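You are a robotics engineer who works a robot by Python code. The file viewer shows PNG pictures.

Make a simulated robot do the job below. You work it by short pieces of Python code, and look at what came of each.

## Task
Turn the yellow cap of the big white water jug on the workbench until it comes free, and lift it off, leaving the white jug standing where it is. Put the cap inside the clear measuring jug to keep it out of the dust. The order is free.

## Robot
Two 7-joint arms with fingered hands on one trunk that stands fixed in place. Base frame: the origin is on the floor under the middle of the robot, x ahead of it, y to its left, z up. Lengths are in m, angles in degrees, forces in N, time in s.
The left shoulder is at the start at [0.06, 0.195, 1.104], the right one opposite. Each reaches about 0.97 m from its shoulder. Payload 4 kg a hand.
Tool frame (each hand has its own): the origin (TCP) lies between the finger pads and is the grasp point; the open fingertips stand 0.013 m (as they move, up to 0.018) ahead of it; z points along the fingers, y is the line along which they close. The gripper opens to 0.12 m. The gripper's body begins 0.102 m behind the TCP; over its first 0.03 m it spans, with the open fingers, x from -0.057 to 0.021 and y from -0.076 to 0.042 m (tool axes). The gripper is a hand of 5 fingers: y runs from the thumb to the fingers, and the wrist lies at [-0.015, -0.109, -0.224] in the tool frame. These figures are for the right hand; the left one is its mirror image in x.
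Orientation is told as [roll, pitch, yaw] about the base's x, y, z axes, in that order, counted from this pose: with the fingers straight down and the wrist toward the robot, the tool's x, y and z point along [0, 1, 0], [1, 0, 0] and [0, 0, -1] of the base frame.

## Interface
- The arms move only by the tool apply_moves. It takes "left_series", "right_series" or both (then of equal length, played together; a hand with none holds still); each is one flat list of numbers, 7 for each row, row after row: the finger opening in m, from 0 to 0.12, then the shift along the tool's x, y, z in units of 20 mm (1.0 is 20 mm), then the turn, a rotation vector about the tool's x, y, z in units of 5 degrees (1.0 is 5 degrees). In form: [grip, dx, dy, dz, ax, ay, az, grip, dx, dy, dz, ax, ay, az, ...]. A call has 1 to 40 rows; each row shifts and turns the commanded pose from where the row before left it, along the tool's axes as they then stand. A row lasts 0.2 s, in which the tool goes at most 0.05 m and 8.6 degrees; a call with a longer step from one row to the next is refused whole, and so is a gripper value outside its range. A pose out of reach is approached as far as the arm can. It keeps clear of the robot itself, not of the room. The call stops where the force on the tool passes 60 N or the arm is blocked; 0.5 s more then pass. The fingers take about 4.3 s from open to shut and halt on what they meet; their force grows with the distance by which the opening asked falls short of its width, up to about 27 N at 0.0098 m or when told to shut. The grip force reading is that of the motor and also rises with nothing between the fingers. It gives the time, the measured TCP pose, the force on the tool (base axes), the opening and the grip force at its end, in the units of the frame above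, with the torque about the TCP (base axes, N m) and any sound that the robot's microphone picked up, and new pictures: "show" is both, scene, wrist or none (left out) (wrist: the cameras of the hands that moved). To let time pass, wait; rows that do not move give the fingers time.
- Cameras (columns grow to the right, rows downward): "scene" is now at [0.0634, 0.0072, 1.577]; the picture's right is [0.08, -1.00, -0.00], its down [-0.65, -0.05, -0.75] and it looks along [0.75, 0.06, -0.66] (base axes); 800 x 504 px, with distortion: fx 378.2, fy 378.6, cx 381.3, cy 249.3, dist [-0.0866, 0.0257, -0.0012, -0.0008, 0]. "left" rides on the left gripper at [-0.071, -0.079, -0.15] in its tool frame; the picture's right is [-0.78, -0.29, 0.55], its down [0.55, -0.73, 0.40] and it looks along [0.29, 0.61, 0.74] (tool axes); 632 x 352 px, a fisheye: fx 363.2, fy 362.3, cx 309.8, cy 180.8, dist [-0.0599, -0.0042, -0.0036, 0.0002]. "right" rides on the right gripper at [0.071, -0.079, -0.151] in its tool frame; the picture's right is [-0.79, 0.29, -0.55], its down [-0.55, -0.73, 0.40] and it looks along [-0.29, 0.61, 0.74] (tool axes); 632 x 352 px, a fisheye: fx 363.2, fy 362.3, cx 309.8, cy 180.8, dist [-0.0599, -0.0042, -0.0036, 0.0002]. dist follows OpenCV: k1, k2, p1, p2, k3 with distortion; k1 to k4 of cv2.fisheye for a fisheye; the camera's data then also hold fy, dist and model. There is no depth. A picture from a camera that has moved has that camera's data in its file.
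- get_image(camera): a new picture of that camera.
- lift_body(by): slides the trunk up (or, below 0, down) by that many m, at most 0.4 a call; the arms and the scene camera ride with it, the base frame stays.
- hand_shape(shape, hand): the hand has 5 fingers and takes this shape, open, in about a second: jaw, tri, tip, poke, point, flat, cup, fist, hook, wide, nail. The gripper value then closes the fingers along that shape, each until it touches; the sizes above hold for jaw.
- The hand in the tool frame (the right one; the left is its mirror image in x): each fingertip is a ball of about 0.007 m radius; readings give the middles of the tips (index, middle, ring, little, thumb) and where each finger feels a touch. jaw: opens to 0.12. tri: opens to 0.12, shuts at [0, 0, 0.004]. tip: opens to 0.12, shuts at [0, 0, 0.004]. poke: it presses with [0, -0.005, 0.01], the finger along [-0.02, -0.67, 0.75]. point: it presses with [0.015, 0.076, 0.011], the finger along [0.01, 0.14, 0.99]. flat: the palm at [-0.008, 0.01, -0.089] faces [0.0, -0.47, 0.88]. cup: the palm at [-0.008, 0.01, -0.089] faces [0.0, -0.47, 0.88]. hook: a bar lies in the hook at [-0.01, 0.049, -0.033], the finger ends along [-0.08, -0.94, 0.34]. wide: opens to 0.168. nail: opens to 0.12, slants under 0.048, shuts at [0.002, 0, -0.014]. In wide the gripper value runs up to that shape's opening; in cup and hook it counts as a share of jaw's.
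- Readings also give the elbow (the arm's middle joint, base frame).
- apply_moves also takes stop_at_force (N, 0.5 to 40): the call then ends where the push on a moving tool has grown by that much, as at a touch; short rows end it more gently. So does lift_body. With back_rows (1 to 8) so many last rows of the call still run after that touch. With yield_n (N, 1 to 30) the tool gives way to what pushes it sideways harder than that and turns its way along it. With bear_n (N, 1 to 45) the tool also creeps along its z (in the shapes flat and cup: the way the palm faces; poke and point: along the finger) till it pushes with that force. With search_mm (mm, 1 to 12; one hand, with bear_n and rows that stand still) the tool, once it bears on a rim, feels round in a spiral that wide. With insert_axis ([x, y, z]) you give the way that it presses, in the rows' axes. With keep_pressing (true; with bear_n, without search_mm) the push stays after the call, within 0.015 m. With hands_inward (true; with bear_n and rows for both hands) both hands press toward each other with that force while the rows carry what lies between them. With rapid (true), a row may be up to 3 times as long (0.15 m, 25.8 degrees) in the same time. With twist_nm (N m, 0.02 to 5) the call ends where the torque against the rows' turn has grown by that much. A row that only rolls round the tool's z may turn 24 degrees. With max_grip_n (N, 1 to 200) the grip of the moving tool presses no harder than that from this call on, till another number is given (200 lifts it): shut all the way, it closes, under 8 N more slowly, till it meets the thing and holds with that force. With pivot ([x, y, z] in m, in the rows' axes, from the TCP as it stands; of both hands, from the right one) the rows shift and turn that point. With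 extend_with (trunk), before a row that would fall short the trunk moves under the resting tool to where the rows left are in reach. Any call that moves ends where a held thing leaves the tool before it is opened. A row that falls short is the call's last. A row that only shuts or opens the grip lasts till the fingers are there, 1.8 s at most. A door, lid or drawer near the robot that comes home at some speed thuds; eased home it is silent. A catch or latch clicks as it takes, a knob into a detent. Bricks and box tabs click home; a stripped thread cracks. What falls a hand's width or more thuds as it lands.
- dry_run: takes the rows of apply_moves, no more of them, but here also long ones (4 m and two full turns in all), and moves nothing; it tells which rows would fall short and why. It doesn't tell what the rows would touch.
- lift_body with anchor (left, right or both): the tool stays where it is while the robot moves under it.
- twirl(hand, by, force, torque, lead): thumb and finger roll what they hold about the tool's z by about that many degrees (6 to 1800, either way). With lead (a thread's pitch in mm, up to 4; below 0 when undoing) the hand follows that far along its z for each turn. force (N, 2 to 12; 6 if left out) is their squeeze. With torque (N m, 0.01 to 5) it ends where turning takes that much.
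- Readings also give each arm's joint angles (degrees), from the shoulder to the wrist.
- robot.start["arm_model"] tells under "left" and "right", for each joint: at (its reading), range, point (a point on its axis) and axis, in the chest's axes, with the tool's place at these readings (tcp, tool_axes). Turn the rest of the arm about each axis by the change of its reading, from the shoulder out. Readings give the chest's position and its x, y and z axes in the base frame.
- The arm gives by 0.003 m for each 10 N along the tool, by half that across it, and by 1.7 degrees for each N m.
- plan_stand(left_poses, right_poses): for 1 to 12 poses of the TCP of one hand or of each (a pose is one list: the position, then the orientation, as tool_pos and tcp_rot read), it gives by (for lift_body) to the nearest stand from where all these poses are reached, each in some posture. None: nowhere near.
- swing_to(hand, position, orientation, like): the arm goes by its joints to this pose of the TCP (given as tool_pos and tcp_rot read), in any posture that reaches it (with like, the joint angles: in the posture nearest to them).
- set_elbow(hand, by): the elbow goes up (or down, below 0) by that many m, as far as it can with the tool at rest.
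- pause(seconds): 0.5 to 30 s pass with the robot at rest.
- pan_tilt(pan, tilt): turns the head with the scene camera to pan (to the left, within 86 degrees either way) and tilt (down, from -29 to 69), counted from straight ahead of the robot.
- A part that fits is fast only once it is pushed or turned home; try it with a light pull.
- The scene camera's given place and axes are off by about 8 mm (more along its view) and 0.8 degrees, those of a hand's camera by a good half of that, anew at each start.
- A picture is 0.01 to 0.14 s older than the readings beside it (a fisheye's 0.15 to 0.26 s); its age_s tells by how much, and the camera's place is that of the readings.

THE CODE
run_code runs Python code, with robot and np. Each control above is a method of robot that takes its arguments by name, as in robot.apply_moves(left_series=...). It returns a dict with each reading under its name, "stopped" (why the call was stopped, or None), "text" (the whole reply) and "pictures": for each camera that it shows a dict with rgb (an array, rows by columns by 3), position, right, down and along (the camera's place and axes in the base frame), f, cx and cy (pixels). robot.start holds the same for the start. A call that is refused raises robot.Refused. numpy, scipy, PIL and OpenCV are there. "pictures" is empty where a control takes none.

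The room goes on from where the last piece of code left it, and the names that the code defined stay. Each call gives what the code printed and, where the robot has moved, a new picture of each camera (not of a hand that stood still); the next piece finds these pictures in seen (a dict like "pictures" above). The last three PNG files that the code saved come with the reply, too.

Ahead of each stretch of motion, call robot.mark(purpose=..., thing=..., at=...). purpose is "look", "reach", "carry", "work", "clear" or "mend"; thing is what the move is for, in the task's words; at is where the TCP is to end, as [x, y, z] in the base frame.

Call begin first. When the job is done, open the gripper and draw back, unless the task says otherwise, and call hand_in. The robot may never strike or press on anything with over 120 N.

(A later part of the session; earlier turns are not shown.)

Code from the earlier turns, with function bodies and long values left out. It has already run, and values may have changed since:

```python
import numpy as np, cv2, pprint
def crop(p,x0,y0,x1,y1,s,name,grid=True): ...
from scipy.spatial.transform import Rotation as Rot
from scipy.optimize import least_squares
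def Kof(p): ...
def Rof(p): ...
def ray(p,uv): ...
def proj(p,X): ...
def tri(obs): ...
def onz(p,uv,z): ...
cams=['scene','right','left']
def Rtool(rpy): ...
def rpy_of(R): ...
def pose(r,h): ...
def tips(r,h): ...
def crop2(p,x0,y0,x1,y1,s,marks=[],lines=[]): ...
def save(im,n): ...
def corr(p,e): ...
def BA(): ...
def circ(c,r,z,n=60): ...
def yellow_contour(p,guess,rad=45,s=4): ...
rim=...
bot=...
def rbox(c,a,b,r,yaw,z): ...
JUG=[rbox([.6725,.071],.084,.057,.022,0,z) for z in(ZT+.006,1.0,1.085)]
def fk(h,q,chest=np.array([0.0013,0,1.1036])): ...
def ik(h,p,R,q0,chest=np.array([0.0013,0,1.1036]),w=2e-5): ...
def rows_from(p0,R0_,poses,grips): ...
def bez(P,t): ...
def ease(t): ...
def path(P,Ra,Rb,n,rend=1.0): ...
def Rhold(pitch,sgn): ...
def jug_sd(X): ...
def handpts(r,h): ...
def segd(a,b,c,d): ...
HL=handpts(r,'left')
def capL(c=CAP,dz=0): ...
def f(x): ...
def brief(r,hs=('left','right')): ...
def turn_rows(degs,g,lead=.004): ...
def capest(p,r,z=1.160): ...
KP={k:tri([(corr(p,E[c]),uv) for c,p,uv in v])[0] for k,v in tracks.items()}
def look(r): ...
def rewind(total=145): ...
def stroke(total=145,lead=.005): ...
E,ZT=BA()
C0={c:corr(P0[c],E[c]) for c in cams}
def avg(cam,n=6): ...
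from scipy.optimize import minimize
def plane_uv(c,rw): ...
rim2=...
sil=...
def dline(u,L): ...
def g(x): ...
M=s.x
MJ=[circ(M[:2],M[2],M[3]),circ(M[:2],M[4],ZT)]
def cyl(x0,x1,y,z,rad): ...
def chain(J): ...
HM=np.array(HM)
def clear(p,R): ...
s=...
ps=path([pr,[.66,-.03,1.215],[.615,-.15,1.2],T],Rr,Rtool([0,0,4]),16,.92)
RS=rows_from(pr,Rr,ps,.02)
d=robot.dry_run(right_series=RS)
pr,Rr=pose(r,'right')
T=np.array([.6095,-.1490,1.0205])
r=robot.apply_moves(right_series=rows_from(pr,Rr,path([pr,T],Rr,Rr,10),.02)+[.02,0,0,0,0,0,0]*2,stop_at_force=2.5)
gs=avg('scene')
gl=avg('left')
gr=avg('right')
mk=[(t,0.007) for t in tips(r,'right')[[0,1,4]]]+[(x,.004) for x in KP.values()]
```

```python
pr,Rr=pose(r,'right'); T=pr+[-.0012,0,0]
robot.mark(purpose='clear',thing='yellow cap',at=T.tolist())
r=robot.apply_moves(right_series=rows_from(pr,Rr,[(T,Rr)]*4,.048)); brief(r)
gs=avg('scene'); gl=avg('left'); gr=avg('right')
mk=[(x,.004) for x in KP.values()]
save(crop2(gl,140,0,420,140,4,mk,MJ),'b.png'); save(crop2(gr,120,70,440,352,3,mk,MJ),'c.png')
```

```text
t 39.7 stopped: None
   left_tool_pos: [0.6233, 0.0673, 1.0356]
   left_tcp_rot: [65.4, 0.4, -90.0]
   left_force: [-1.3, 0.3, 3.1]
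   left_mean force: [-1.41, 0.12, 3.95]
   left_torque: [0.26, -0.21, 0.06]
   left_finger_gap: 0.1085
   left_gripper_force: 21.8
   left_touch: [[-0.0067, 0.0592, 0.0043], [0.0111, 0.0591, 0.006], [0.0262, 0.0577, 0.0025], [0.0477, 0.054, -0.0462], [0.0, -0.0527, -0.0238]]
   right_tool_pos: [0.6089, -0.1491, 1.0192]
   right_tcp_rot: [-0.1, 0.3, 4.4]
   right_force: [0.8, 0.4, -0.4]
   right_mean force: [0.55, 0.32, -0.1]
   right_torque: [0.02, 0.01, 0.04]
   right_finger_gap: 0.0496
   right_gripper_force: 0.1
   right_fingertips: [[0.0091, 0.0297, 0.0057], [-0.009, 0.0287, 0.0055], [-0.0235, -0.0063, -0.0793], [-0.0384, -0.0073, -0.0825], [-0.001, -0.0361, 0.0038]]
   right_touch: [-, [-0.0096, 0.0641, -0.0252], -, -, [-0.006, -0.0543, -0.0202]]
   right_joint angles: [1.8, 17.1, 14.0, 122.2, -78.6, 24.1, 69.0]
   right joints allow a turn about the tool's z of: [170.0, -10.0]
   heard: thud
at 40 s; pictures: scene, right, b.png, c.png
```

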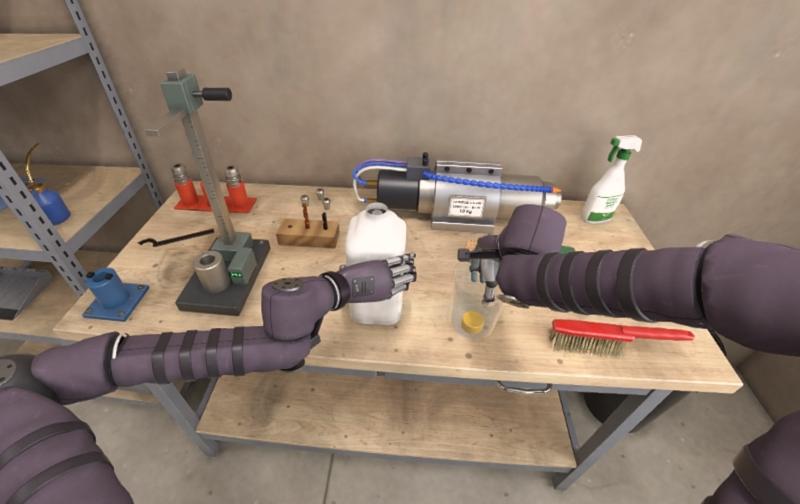

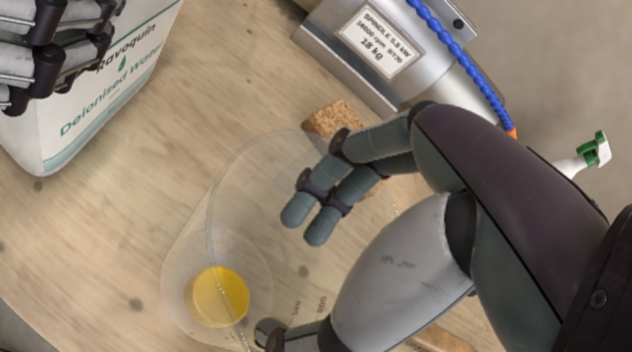

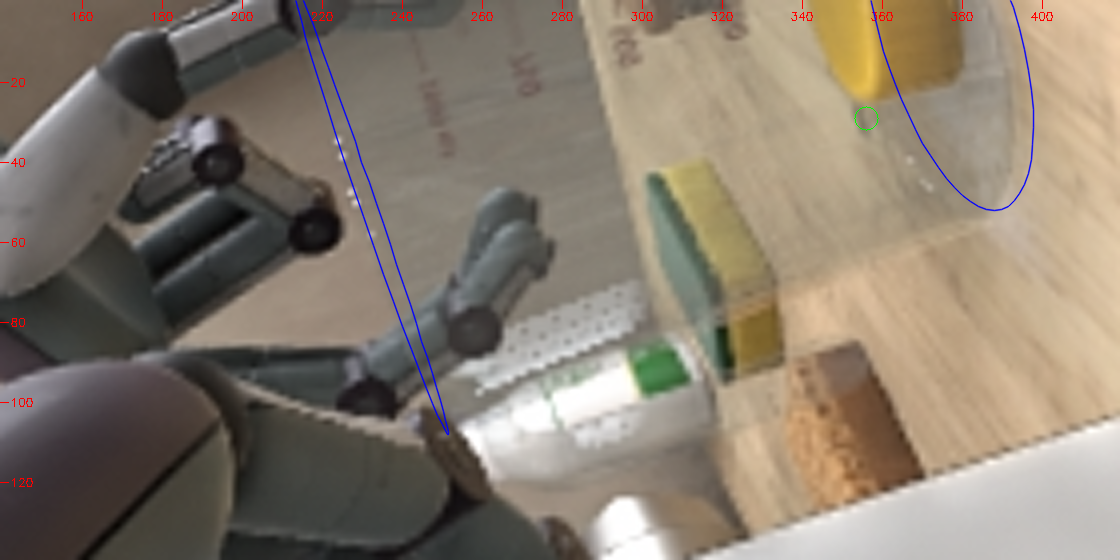

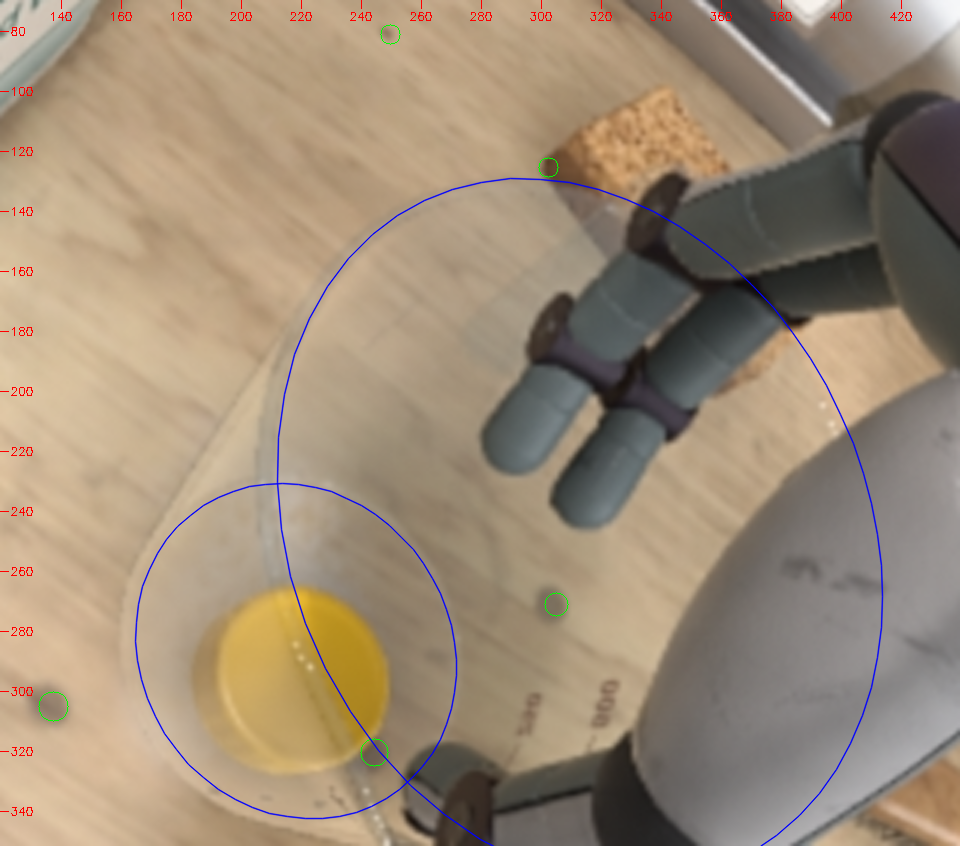

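```python
pr,Rr=pose(r,'right'); pl,Rl=pose(r,'left')
dz=[0,.001,.004,.010,.018,.028,.039,.050,.060,.068]
RS=rows_from(pr,Rr,[(pr+[min(d,.01)*.2,0,d],Rr) for d in dz],.038)
LS=[.168,0,0,0,0,0,0]*len(dz)
robot.mark(purpose='clear',thing='clear measuring jug and white water jug',at=(pr+[.002,0,dz[-1]]).tolist())
r=robot.apply_moves(left_series=LS,right_series=RS); brief(r); print(r['left_fingertips'])
```

```text
t 43.8 stopped: None
   left_tool_pos: [0.6234, 0.0676, 1.0357]
   left_tcp_rot: [65.3, 0.4, -90.0]
   left_force: [0.4, 0.6, -0.1]
   left_torque: [0.0, 0.0, 0.0]
   left_finger_gap: 0.1676
   left_gripper_force: 0.1
   right_tool_pos: [0.6096, -0.1482, 1.0889]
   right_tcp_rot: [-0.1, 0.3, 3.9]
   right_force: [0.2, -0.6, -1.1]
   right_torque: [0.01, -0.03, 0.0]
   right_finger_gap: 0.0372
   right_gripper_force: 0.1
   right_fingertips: [[0.0073, 0.026, 0.0048], [-0.009, 0.0262, 0.005], [-0.0239, -0.0098, -0.0661], [-0.0371, -0.0109, -0.0729], [-0.0002, -0.0265, 0.0039]]
   right_joint angles: [1.6, 13.2, 20.1, 115.5, -59.9, 32.9, 52.8]
   right joints allow a turn about the tool's z of: [140.0, -140.0]
[[-0.0061, 0.0911, -0.0137], [0.0116, 0.0908, -0.0132], [0.0281, 0.092, -0.0169], [0.0465, 0.091, -0.0366], [0.0, -0.091, -0.0159]]
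at 44 s; pictures: scene, right, left
```

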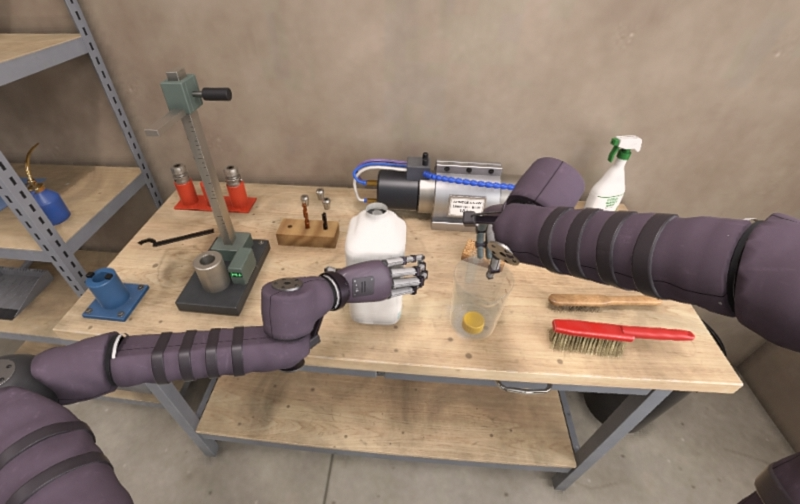

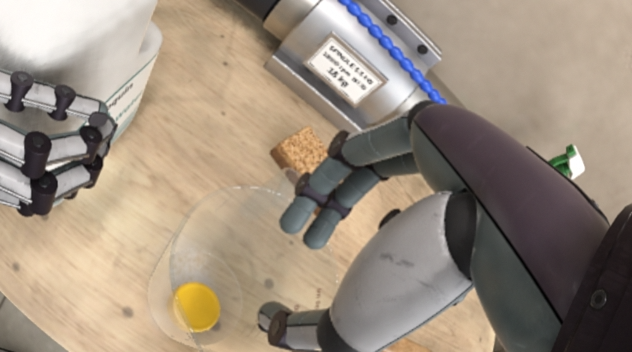

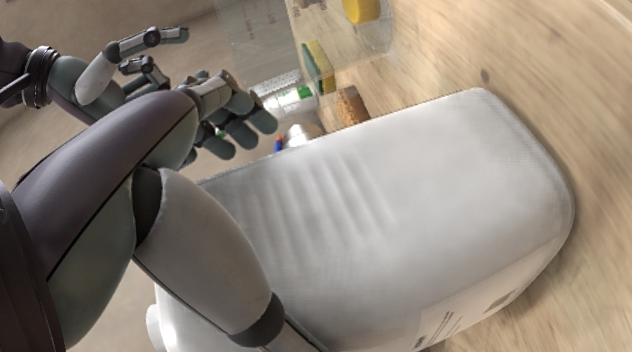

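```python
pr,Rr=pose(r,'right'); pl,Rl=pose(r,'left'); n=13
TL=np.array([.52,.11,1.17]); TR=np.array([.52,-.24,1.23])
psl=path([pl,[.565,.068,1.085],[.53,.068,1.125],TL],Rl,Rot.from_euler('z',15,degrees=True).as_matrix()@Rhold(58,-1),n)
psr=path([pr,[.6,-.16,1.17],TR],Rr,Rr,n)
sd=[round(float(jug_sd(p+HL@R.T).min()),3) for p,R in psl]; print(sd)
LS=rows_from(pl,Rl,psl,.168); RS=rows_from(pr,Rr,psr,[.045,.06]+[.12]*(n-2))
d=robot.dry_run(left_series=LS,right_series=RS); print(d['text'])
if 'every row' in d['text'] and min(sd)>.008:
    robot.mark(purpose='clear',thing='white water jug and clear measuring jug',at=TL.tolist())
    r=robot.apply_moves(left_series=LS,right_series=RS); brief(r)
    gs=avg('scene')
    save(np.hstack([crop2(C0['scene'],325,180,535,350,3.6,[],JUG[:1]+MJ),crop2(gs,325,180,535,350,3.6,[],JUG[:1]+MJ)]),'a.png')
```

```text
[0.019, 0.025, 0.033, 0.041, 0.05, 0.065, 0.087, 0.107, 0.11, 0.108, 0.106, 0.105, 0.104]
every row is in reach
left fingertips at the last pose, as now bent (base frame): [[0.533, 0.021, 1.177], [0.547, 0.025, 1.186], [0.559, 0.027, 1.199], [0.564, 0.03, 1.224], [0.489, 0.198, 1.182]]
right fingertips at the last pose, as now bent (base frame): [[0.546, -0.232, 1.223], [0.547, -0.249, 1.223], [0.512, -0.266, 1.295], [0.512, -0.279, 1.302], [0.493, -0.243, 1.225]]
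t 47.7 stopped: None
   left_tool_pos: [0.5223, 0.1115, 1.171]
   left_tcp_rot: [31.6, -0.2, -75.0]
   left_force: [0.8, -0.2, 0.6]
   left_torque: [-0.02, -0.02, -0.02]
   left_finger_gap: 0.1676
   left_gripper_force: 0.0
   right_tool_pos: [0.5211, -0.2434, 1.2278]
   right_tcp_rot: [-0.1, 0.3, 3.9]
   right_force: [-0.5, -0.1, 0.4]
   right_torque: [0.03, 0.0, -0.03]
   right_finger_gap: 0.1194
   right_gripper_force: 0.0
   right_fingertips: [[0.0092, 0.067, 0.0052], [-0.0087, 0.0659, 0.0058], [-0.0239, -0.0098, -0.0661], [-0.0371, -0.0109, -0.0729], [0.0, -0.0675, 0.0012]]
   right_joint angles: [5.2, -7.4, 20.7, 108.5, -27.9, 48.7, 18.5]
   right joints allow a turn about the tool's z of: [110.0, -120.0]
at 48 s; pictures: scene, right, left, a.png
```

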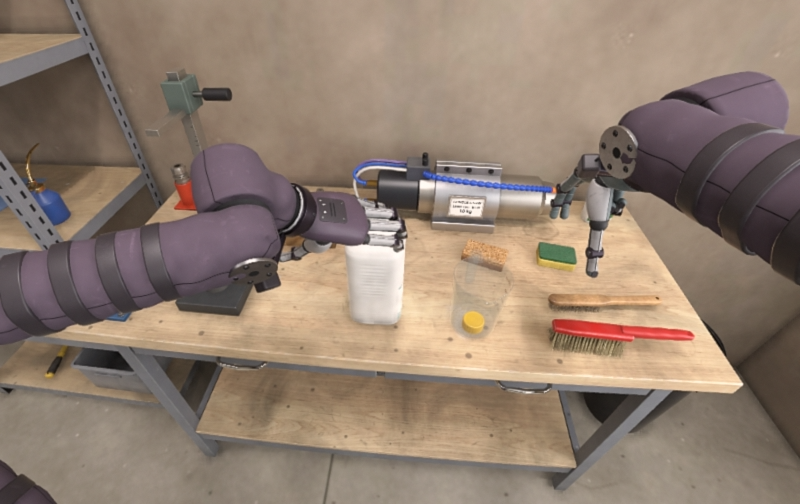

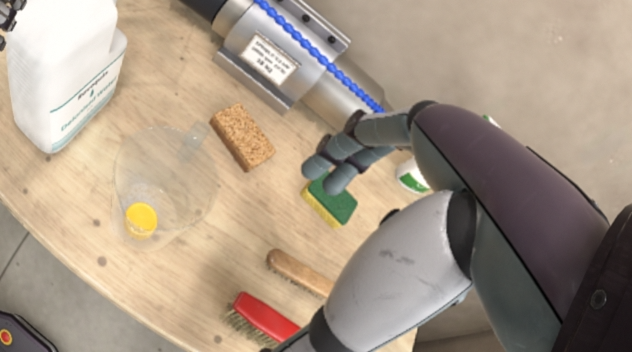

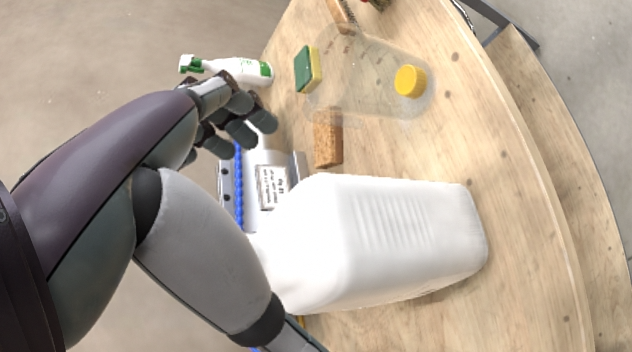

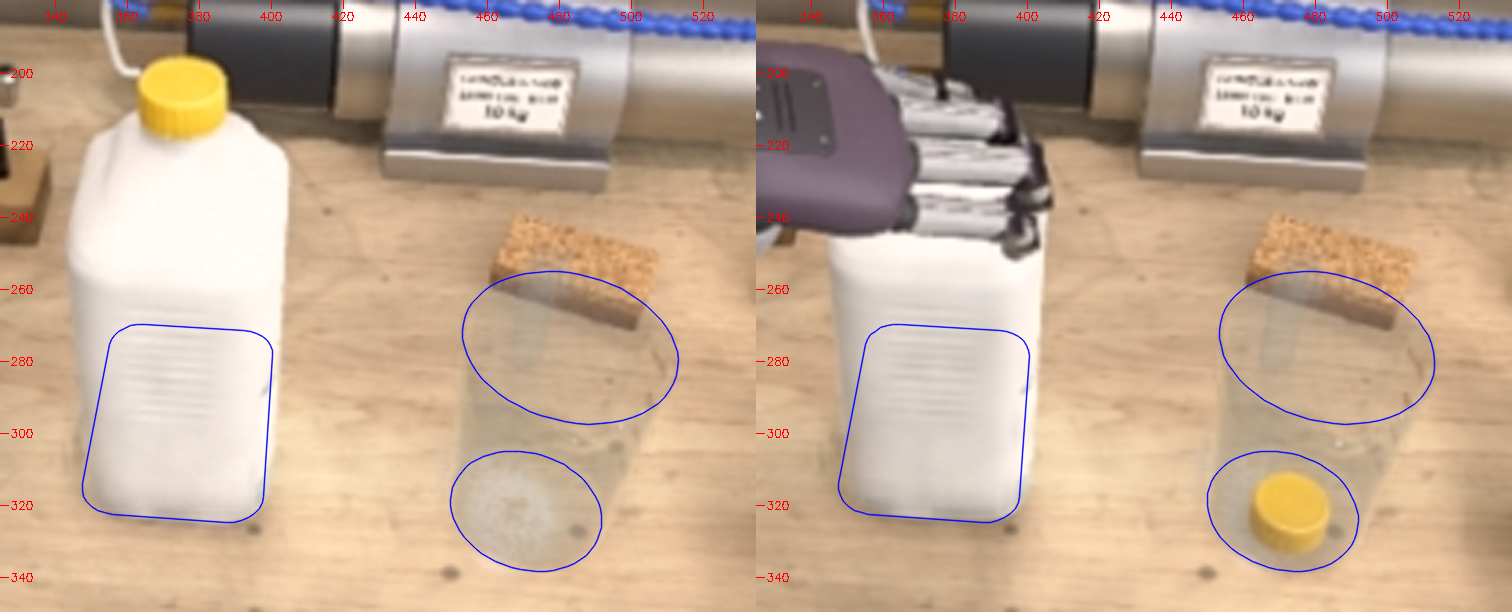

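Request:
hand_in()

```text
Handed in.
```

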